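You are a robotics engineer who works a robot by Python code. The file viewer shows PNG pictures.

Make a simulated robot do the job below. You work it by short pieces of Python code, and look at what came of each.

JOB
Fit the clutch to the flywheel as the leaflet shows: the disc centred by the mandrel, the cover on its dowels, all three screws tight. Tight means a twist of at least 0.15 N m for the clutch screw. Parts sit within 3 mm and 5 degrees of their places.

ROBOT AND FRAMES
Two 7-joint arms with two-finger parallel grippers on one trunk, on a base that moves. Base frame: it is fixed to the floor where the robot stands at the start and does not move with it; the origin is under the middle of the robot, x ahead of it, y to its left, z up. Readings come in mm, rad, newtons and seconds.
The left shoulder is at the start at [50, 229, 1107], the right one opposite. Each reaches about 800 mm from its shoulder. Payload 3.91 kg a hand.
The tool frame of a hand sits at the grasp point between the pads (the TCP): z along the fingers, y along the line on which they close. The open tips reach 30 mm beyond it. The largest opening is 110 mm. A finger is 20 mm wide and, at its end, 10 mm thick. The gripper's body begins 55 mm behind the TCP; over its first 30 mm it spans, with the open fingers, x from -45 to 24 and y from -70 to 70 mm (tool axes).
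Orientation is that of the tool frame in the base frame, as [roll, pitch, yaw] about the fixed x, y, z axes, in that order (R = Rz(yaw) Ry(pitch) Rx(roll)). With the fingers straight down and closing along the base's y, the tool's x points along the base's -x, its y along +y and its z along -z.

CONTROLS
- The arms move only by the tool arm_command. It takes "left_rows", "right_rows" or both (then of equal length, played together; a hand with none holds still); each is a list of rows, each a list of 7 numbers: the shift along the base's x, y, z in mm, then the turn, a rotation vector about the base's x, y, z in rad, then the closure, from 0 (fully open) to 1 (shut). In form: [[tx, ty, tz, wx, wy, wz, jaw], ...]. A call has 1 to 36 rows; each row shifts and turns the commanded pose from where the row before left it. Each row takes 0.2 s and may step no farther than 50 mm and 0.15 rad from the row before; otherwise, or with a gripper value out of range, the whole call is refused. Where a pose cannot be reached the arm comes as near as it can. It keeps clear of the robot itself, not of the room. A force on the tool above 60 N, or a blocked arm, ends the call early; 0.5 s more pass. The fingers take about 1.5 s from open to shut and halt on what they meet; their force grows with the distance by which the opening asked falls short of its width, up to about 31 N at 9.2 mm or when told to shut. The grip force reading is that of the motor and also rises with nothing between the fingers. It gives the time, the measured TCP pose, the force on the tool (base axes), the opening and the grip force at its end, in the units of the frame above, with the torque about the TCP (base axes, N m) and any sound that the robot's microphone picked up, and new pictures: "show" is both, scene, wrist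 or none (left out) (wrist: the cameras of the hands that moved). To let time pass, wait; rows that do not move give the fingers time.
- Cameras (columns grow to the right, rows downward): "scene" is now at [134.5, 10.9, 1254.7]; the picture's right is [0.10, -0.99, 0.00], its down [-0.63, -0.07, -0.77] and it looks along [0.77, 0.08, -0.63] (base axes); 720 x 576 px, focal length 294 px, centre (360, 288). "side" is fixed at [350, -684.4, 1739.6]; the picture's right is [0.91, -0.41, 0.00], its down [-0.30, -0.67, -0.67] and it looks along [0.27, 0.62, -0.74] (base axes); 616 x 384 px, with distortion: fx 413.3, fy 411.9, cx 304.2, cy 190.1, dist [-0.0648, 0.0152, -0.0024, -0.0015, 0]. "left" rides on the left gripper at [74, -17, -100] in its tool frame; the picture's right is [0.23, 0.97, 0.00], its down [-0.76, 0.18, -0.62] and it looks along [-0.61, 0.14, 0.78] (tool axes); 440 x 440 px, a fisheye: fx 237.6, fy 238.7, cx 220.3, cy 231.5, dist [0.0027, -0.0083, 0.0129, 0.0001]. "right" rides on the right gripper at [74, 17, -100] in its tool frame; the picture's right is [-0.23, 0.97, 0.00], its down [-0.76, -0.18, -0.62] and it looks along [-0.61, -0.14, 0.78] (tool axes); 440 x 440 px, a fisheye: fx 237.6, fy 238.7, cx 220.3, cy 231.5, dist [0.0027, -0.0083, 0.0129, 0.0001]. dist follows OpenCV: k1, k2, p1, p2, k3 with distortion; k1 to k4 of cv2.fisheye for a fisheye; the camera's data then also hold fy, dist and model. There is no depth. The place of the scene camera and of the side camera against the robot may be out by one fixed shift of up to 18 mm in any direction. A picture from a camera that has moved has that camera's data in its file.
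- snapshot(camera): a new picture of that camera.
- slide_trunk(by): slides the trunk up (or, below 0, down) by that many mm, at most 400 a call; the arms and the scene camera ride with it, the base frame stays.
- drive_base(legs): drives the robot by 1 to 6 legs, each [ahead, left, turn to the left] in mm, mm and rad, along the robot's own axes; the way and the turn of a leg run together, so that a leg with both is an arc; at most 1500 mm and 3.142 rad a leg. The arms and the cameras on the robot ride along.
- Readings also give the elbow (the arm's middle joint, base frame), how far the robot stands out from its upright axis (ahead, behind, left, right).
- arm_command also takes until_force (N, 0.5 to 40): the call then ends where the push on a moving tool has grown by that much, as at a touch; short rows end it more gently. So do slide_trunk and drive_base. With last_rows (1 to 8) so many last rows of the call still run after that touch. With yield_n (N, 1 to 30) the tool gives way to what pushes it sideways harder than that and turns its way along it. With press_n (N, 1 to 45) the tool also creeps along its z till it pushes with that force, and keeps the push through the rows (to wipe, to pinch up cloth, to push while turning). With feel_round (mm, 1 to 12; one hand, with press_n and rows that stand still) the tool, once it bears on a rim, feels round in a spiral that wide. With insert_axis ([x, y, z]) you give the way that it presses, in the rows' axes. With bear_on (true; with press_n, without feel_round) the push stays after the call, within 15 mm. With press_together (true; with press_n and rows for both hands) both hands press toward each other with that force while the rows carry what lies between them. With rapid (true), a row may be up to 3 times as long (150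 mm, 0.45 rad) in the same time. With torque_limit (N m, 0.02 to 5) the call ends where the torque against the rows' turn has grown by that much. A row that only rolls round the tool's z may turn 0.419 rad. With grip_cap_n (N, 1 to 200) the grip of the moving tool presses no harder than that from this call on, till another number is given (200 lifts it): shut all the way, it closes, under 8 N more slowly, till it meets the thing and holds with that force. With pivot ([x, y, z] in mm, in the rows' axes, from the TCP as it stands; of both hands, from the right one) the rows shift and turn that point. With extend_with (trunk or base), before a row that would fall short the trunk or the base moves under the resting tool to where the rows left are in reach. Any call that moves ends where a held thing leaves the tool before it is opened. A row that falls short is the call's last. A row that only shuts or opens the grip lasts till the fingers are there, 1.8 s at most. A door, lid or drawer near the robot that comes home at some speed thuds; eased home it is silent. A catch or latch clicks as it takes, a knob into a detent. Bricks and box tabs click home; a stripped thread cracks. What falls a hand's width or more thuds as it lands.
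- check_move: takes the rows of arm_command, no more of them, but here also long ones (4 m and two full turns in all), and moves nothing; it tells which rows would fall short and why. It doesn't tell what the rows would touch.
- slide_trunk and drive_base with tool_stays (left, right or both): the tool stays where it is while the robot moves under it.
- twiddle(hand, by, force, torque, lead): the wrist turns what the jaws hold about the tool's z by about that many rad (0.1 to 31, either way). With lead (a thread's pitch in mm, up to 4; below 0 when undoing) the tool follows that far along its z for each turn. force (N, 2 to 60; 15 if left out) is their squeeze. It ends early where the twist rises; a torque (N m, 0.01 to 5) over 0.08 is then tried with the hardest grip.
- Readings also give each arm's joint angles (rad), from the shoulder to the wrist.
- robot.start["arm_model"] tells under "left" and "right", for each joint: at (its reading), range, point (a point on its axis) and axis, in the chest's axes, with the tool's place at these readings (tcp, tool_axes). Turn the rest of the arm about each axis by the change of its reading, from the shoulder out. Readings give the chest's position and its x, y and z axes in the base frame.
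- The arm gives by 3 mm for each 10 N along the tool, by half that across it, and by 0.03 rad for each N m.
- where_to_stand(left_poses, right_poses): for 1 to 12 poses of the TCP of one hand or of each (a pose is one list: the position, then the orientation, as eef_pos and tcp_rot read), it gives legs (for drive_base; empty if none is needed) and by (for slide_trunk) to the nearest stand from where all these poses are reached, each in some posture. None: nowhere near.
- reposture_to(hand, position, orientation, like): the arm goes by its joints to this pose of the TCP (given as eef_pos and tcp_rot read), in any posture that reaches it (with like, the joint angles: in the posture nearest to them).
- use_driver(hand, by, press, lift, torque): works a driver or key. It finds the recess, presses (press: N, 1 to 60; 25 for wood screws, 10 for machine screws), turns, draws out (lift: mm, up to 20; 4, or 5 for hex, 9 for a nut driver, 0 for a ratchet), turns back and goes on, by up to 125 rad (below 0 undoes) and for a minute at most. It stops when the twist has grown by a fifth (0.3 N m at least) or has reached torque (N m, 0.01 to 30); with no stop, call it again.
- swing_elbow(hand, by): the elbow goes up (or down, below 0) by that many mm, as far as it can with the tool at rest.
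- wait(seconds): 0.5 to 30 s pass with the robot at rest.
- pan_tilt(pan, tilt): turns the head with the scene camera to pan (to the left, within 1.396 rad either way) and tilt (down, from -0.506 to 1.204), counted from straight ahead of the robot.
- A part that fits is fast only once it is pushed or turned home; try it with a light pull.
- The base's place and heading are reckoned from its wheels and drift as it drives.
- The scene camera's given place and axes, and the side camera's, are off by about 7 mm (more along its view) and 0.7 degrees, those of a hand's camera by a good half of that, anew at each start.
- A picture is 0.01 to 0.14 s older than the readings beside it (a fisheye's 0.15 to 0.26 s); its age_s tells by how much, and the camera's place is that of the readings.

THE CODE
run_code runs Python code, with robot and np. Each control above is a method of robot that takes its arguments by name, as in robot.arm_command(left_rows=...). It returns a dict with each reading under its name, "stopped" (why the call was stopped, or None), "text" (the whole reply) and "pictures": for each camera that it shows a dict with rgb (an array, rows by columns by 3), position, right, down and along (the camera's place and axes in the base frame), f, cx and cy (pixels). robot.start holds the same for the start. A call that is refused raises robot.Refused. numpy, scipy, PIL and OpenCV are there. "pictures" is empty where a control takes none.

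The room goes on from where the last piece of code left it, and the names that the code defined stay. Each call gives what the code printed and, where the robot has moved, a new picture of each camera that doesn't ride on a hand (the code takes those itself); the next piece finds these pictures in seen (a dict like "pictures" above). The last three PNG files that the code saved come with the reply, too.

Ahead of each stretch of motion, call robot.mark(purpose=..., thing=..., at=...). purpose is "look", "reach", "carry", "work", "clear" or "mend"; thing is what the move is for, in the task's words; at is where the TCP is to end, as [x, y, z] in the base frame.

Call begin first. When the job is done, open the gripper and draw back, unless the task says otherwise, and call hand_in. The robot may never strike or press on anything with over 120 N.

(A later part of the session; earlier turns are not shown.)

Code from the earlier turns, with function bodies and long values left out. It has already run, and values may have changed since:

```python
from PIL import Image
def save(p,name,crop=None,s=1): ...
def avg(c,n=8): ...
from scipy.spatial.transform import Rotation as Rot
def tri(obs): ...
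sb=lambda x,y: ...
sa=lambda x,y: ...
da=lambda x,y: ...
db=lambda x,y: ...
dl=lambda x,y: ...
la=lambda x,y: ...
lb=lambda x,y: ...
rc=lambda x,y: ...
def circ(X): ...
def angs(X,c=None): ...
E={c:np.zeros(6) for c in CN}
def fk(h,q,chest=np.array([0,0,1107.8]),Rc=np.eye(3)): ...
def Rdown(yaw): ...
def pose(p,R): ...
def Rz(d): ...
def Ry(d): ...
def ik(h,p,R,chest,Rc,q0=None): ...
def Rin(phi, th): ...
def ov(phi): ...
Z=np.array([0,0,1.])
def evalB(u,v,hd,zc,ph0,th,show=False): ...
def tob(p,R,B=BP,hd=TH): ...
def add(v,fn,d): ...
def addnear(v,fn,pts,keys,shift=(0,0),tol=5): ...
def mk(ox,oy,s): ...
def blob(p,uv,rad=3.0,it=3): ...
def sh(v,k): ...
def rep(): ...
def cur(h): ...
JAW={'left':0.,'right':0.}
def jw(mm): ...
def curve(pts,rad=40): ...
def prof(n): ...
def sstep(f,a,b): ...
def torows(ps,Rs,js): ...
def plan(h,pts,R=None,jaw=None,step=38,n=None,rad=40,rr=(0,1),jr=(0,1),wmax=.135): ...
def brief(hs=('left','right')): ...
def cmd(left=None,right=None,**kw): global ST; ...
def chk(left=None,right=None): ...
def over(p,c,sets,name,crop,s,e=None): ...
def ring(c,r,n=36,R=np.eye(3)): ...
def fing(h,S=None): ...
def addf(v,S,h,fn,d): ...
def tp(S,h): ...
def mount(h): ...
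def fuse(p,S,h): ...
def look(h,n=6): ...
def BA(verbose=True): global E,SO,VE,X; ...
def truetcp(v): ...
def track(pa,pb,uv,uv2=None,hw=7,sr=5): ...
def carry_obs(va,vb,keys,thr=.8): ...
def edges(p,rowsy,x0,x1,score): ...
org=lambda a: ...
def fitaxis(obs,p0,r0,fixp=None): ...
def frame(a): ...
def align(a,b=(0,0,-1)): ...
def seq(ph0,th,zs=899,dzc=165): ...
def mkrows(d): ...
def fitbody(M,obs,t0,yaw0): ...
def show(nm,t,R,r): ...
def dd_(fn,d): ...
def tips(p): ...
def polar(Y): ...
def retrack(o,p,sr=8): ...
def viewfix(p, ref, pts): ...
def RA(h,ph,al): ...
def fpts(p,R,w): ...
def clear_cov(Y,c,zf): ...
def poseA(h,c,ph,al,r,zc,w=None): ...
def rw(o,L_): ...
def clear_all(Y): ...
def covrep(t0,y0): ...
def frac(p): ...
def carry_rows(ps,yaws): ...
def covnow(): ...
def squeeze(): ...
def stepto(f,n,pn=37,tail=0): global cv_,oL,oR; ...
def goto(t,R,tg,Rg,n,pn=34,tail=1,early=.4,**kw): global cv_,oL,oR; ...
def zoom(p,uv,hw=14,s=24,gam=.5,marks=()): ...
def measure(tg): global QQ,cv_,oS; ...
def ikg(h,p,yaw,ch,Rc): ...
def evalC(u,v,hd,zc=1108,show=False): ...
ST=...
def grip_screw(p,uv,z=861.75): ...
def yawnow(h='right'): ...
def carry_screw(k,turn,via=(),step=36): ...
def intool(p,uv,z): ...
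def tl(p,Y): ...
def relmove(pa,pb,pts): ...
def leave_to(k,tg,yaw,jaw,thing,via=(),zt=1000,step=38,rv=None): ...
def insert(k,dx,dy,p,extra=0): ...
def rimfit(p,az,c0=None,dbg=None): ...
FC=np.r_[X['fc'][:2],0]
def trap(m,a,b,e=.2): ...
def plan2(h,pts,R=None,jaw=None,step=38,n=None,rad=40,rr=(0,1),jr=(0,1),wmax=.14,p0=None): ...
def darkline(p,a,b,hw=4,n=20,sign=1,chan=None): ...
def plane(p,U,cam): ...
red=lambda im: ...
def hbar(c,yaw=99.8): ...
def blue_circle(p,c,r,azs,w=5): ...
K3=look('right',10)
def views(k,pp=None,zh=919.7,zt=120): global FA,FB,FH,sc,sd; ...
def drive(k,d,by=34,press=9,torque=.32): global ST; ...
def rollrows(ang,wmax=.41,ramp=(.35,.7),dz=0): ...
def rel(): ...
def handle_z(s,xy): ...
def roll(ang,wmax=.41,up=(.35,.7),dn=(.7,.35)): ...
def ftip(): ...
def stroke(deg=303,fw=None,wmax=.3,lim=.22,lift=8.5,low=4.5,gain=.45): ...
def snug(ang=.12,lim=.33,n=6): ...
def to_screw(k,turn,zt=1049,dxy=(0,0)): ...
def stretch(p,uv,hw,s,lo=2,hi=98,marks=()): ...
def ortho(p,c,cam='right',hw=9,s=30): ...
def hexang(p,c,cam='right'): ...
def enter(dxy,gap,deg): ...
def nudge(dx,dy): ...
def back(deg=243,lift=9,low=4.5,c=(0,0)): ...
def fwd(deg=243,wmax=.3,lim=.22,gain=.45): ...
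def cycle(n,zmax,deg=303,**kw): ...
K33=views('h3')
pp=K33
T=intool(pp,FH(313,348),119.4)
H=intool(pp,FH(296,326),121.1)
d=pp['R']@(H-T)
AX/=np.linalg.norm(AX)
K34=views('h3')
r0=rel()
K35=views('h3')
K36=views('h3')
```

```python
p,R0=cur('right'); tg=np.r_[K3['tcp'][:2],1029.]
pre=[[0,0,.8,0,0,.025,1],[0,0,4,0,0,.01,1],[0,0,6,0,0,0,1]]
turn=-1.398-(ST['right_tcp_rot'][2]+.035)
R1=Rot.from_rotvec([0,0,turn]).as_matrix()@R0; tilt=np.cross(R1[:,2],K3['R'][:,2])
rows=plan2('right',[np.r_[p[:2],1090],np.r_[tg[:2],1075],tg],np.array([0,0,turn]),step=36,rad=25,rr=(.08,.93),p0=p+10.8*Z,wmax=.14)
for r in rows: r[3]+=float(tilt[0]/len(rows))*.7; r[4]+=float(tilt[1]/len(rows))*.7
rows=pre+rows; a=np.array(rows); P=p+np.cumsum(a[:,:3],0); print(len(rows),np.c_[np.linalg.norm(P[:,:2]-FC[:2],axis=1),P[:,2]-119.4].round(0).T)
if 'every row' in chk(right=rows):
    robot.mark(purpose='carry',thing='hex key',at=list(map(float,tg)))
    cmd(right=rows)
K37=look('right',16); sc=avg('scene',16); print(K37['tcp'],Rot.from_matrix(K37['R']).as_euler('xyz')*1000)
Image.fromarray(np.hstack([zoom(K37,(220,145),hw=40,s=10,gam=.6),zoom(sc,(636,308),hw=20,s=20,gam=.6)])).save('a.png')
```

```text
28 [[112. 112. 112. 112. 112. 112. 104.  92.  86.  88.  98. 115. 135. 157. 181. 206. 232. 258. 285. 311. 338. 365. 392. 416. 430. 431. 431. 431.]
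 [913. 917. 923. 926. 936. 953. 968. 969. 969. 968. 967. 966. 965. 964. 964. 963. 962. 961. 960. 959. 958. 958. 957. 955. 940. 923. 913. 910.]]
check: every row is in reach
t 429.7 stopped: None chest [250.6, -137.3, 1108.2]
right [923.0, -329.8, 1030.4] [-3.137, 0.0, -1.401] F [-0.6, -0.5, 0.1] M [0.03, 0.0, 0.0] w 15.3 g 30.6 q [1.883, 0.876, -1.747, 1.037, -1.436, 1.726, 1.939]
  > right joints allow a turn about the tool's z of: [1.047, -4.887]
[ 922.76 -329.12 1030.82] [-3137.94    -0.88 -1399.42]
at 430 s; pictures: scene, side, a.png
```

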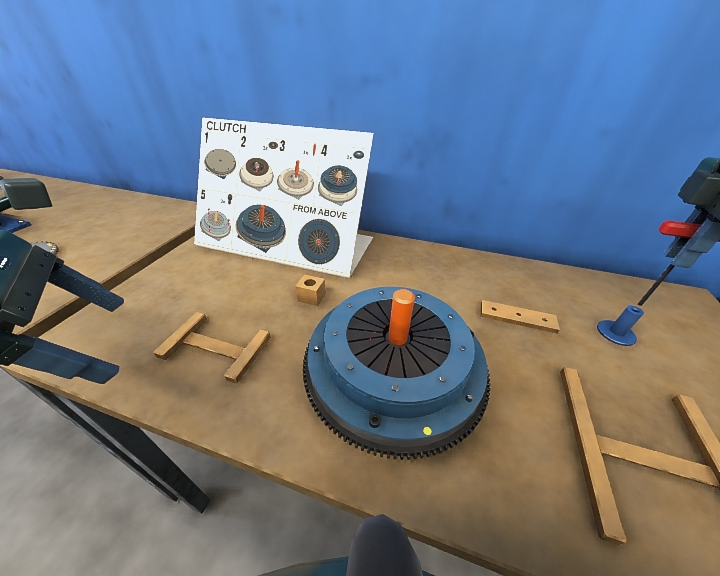

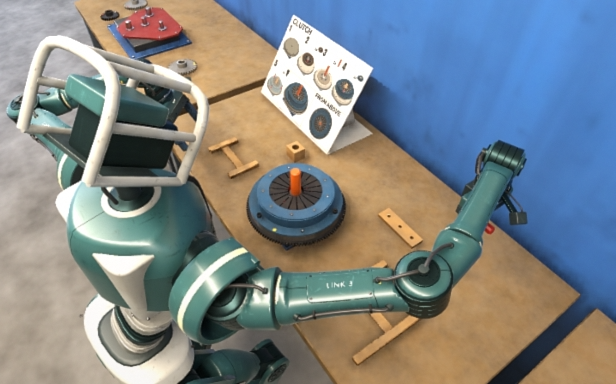

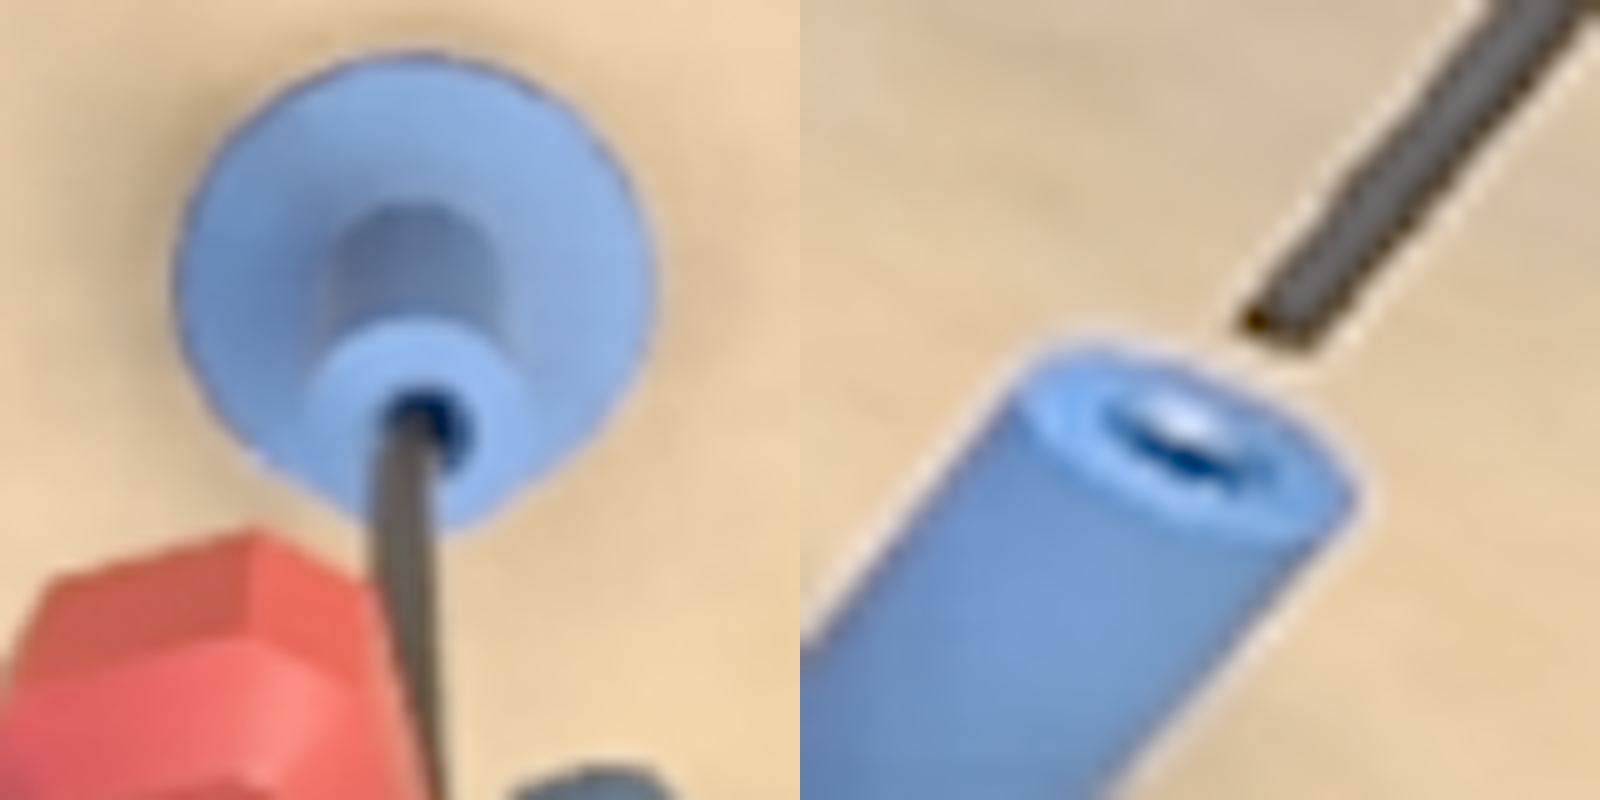

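```python
fh=mk(180,105,10); fs_=mk(616-40,288,20); pp=K37
T,r=tri([(pp,fh(399,466),E['right']),(sc,fs_(1281,328),E['scene'])]); H,r2=tri([(pp,fh(422,428),E['right']),(sc,fs_(1187,442),E['scene'])])
print(T,r,H,r2,H-T,pp['R'].T@(T-pp['tcp']), K3['tcp']-pp['tcp'])
```

```text
[ 922.98 -330.15  910.79] [1.09 1.09] [ 920.8  -329.59  898.66] [0.77 0.77] [ -2.18   0.56 -12.13] [  0.95   0.39 120.03] [ -0.8    0.91 -64.69]
at 430 s; pictures: none, as the robot has not moved
```

```python
p,_=cur('right'); r0=rel()
robot.mark(purpose='carry',thing='hex key',at=list(map(float,p+[-1.9,.6,-64.5])))
cmd(right=[[-1.2,.4,-1.5,0,0,0,1],[-.7,.2,-3,0,0,0,1]]+[[0,0,-4,0,0,0,1]]*3+[[0,0,-5,0,0,0,1]]*8+[[0,0,-3.5,0,0,0,1]]+[[0,0,-2,0,0,0,1]]*5,until_force=4); print(rel()-r0)
K38=look('right',8); sc=avg('scene',8); print(K38['tcp'],K3['tcp'])
Image.fromarray(np.hstack([zoom(K38,(220,160),hw=50,s=8,gam=.6),zoom(sc,(646,300),hw=50,s=8,gam=.6)])).save('a.png')
```

```text
t 434.1 stopped: stopped in row 19 (right hand): the force on the tool changed by as much as was asked; the commanded pose now lies on the row's line, as far along as the tool got chest [250.4, -137.3, 1108.2]
right [920.1, -327.5, 966.1] [-3.138, -0.004, -1.398] F [0.0, 0.2, 0.5] M [-0.03, 0.02, 0.01] w 15.3 g 30.9 q [1.768, 0.922, -1.756, 1.122, -1.456, 1.597, 1.976]
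  > right joints allow a turn about the tool's z of: [1.047, -4.887]
  > stopped in row 19 (right hand): the force on the tool changed by as much as was asked; the commanded pose now lies on the row's line, as far along as the tool got
[ -2.7   2.3 -64.3]
[ 920.22 -327.02  966.27] [ 921.95 -328.21  966.13]
at 434 s; pictures: scene, side, a.png
```

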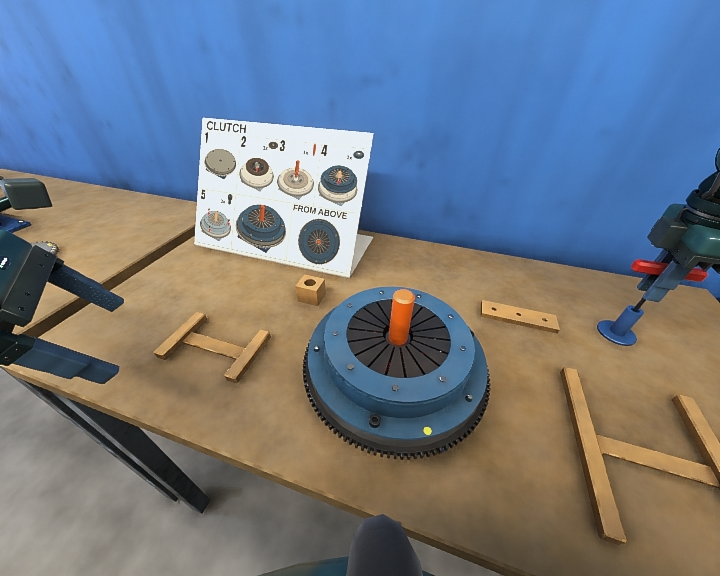

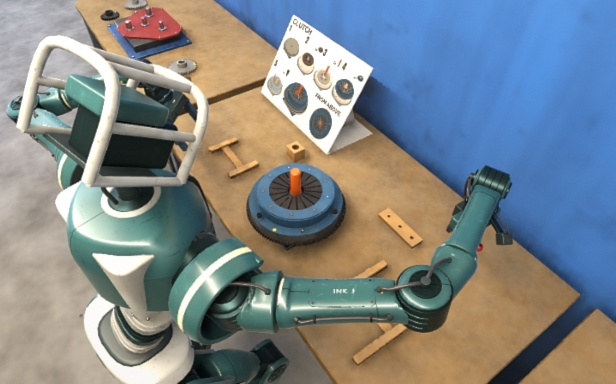

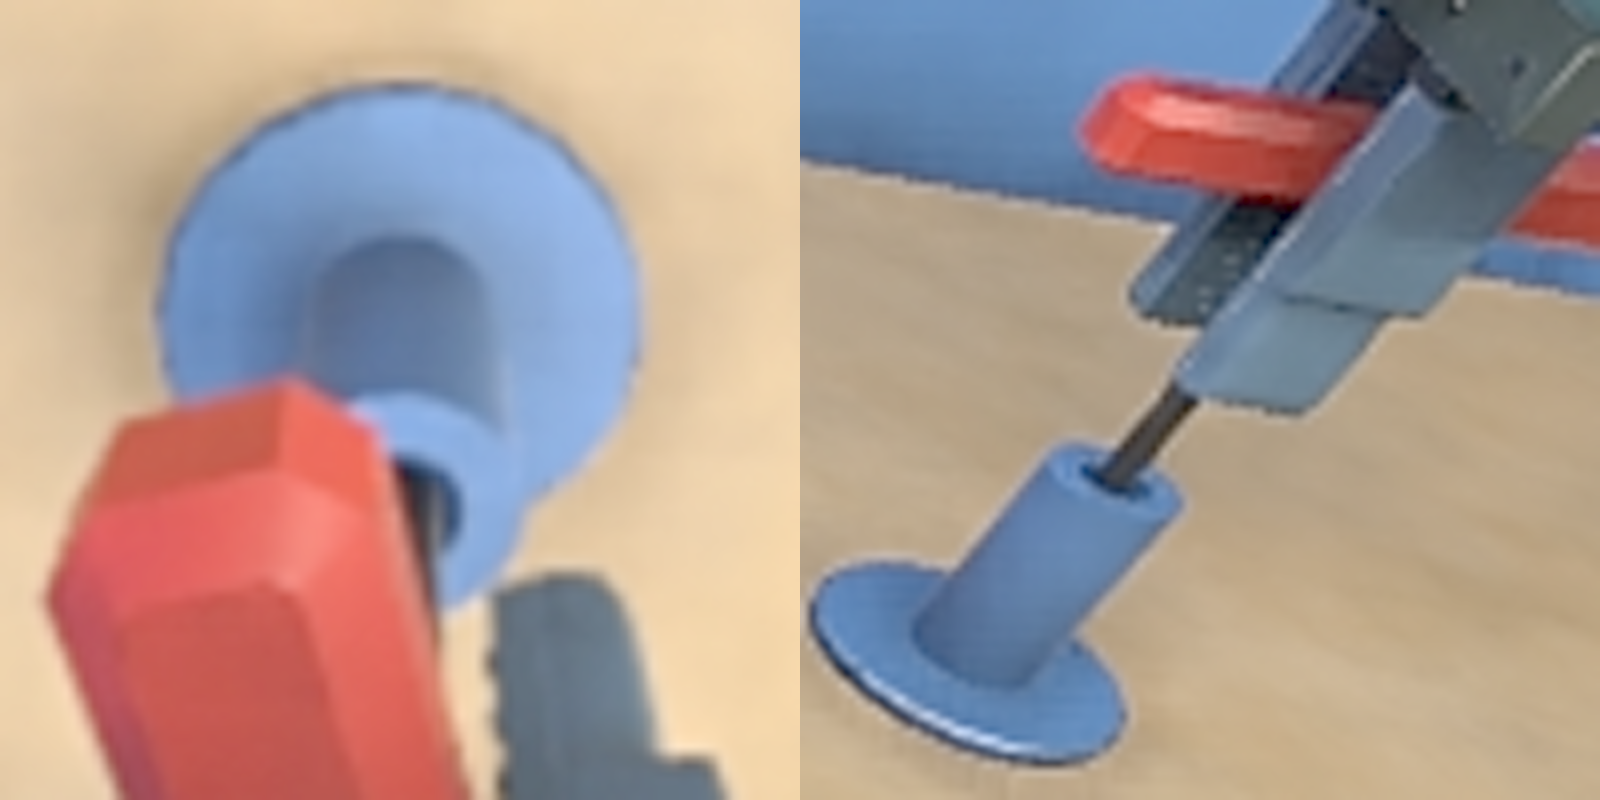

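```python
p,_=cur('right'); tg=np.array([790.,-385.,1065.])
JAW['right']=jw(44)
rows=plan2('right',[np.r_[p[:2],1062],tg],None,0,step=30,rad=30,jr=(0,.7))
JAW['right']=1
rows=[[0,0,0,0,0,0,jw(44)]]+rows
if 'every row' in chk(right=rows):
    robot.mark(purpose='clear',thing='hex key',at=list(map(float,tg)))
    cmd(right=rows)
sc=avg('scene',12); sd=avg('side',12); KF=look('right',10)
save(sc,'a.png',(180,105,520,470),3); save(sd,'b.png',(195,120,505,300),4); save(KF,'c.png',None,2)
```

```text
check: every row is in reach
t 437.1 stopped: None chest [250.4, -137.3, 1108.2]
right [790.8, -384.2, 1065.9] [-3.14, 0.002, -1.401] F [-0.2, 0.1, -1.2] M [0.02, -0.01, 0.0] w 109.9 g 0.2 q [2.016, 1.309, -1.635, 1.686, -1.41, 1.918, 2.187]
  > right joints allow a turn about the tool's z of: [0.698, -5.061]
at 437 s; pictures: scene, side, a.png, b.png, c.png
```

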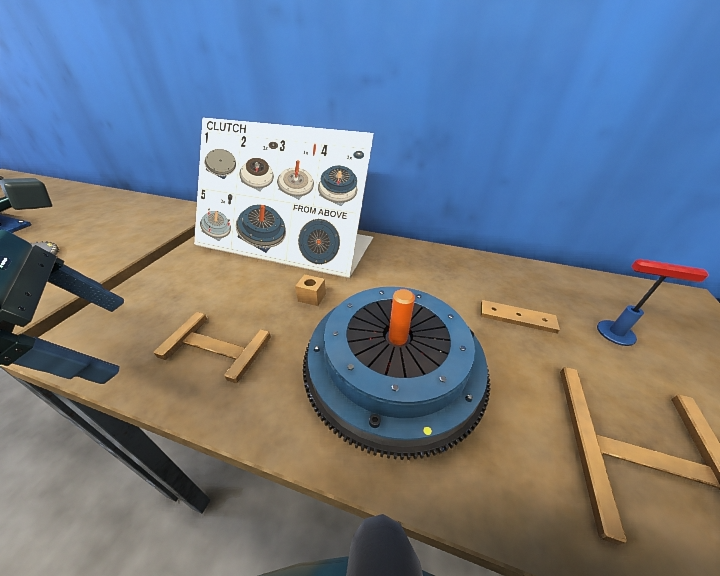

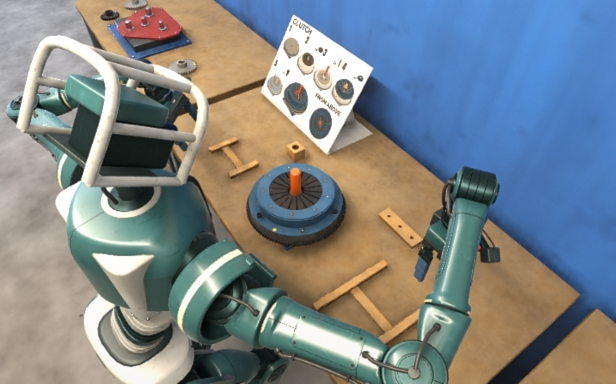

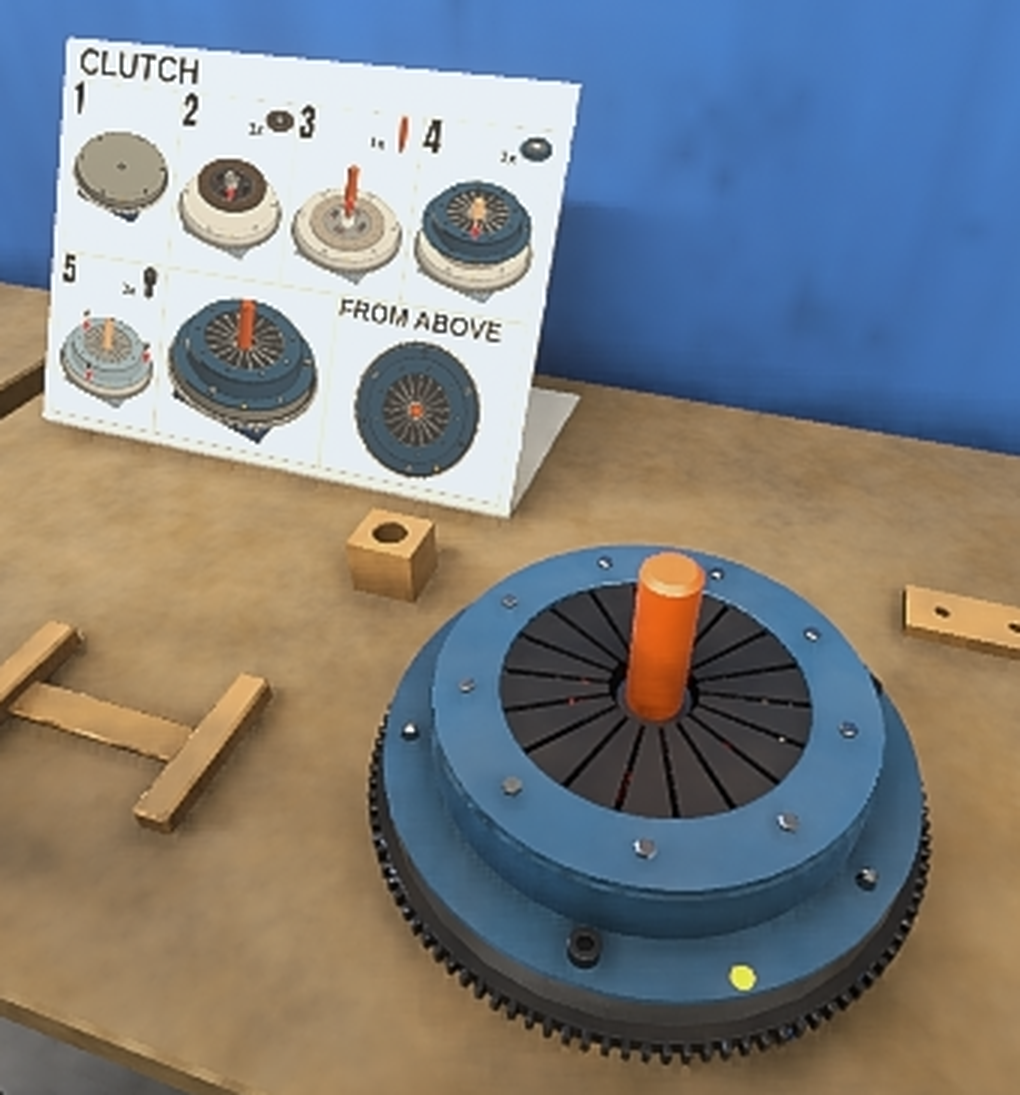

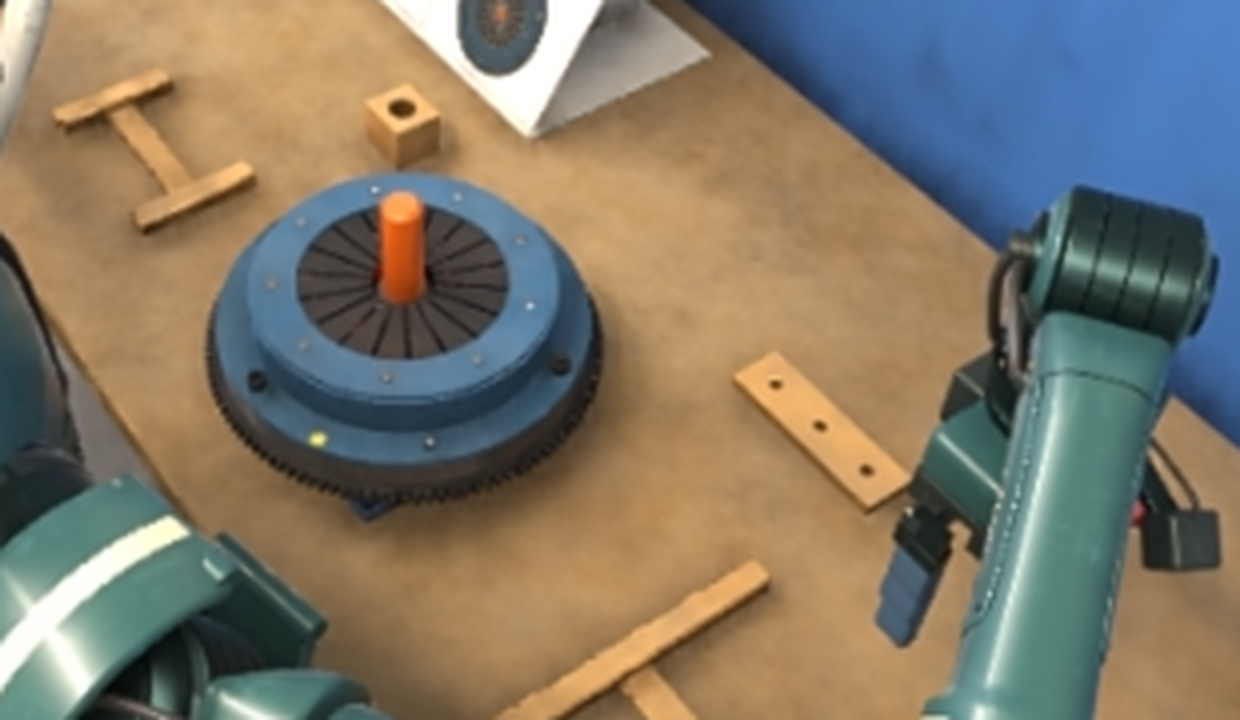

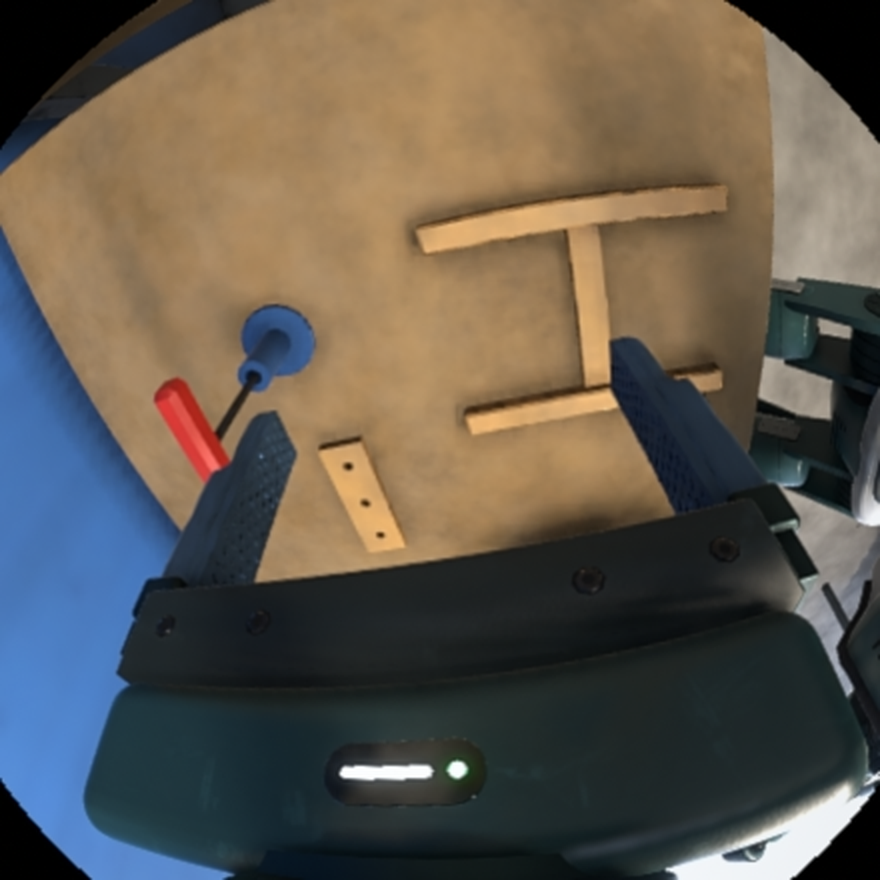

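Request:
hand_in()

```text
Handed in.
```

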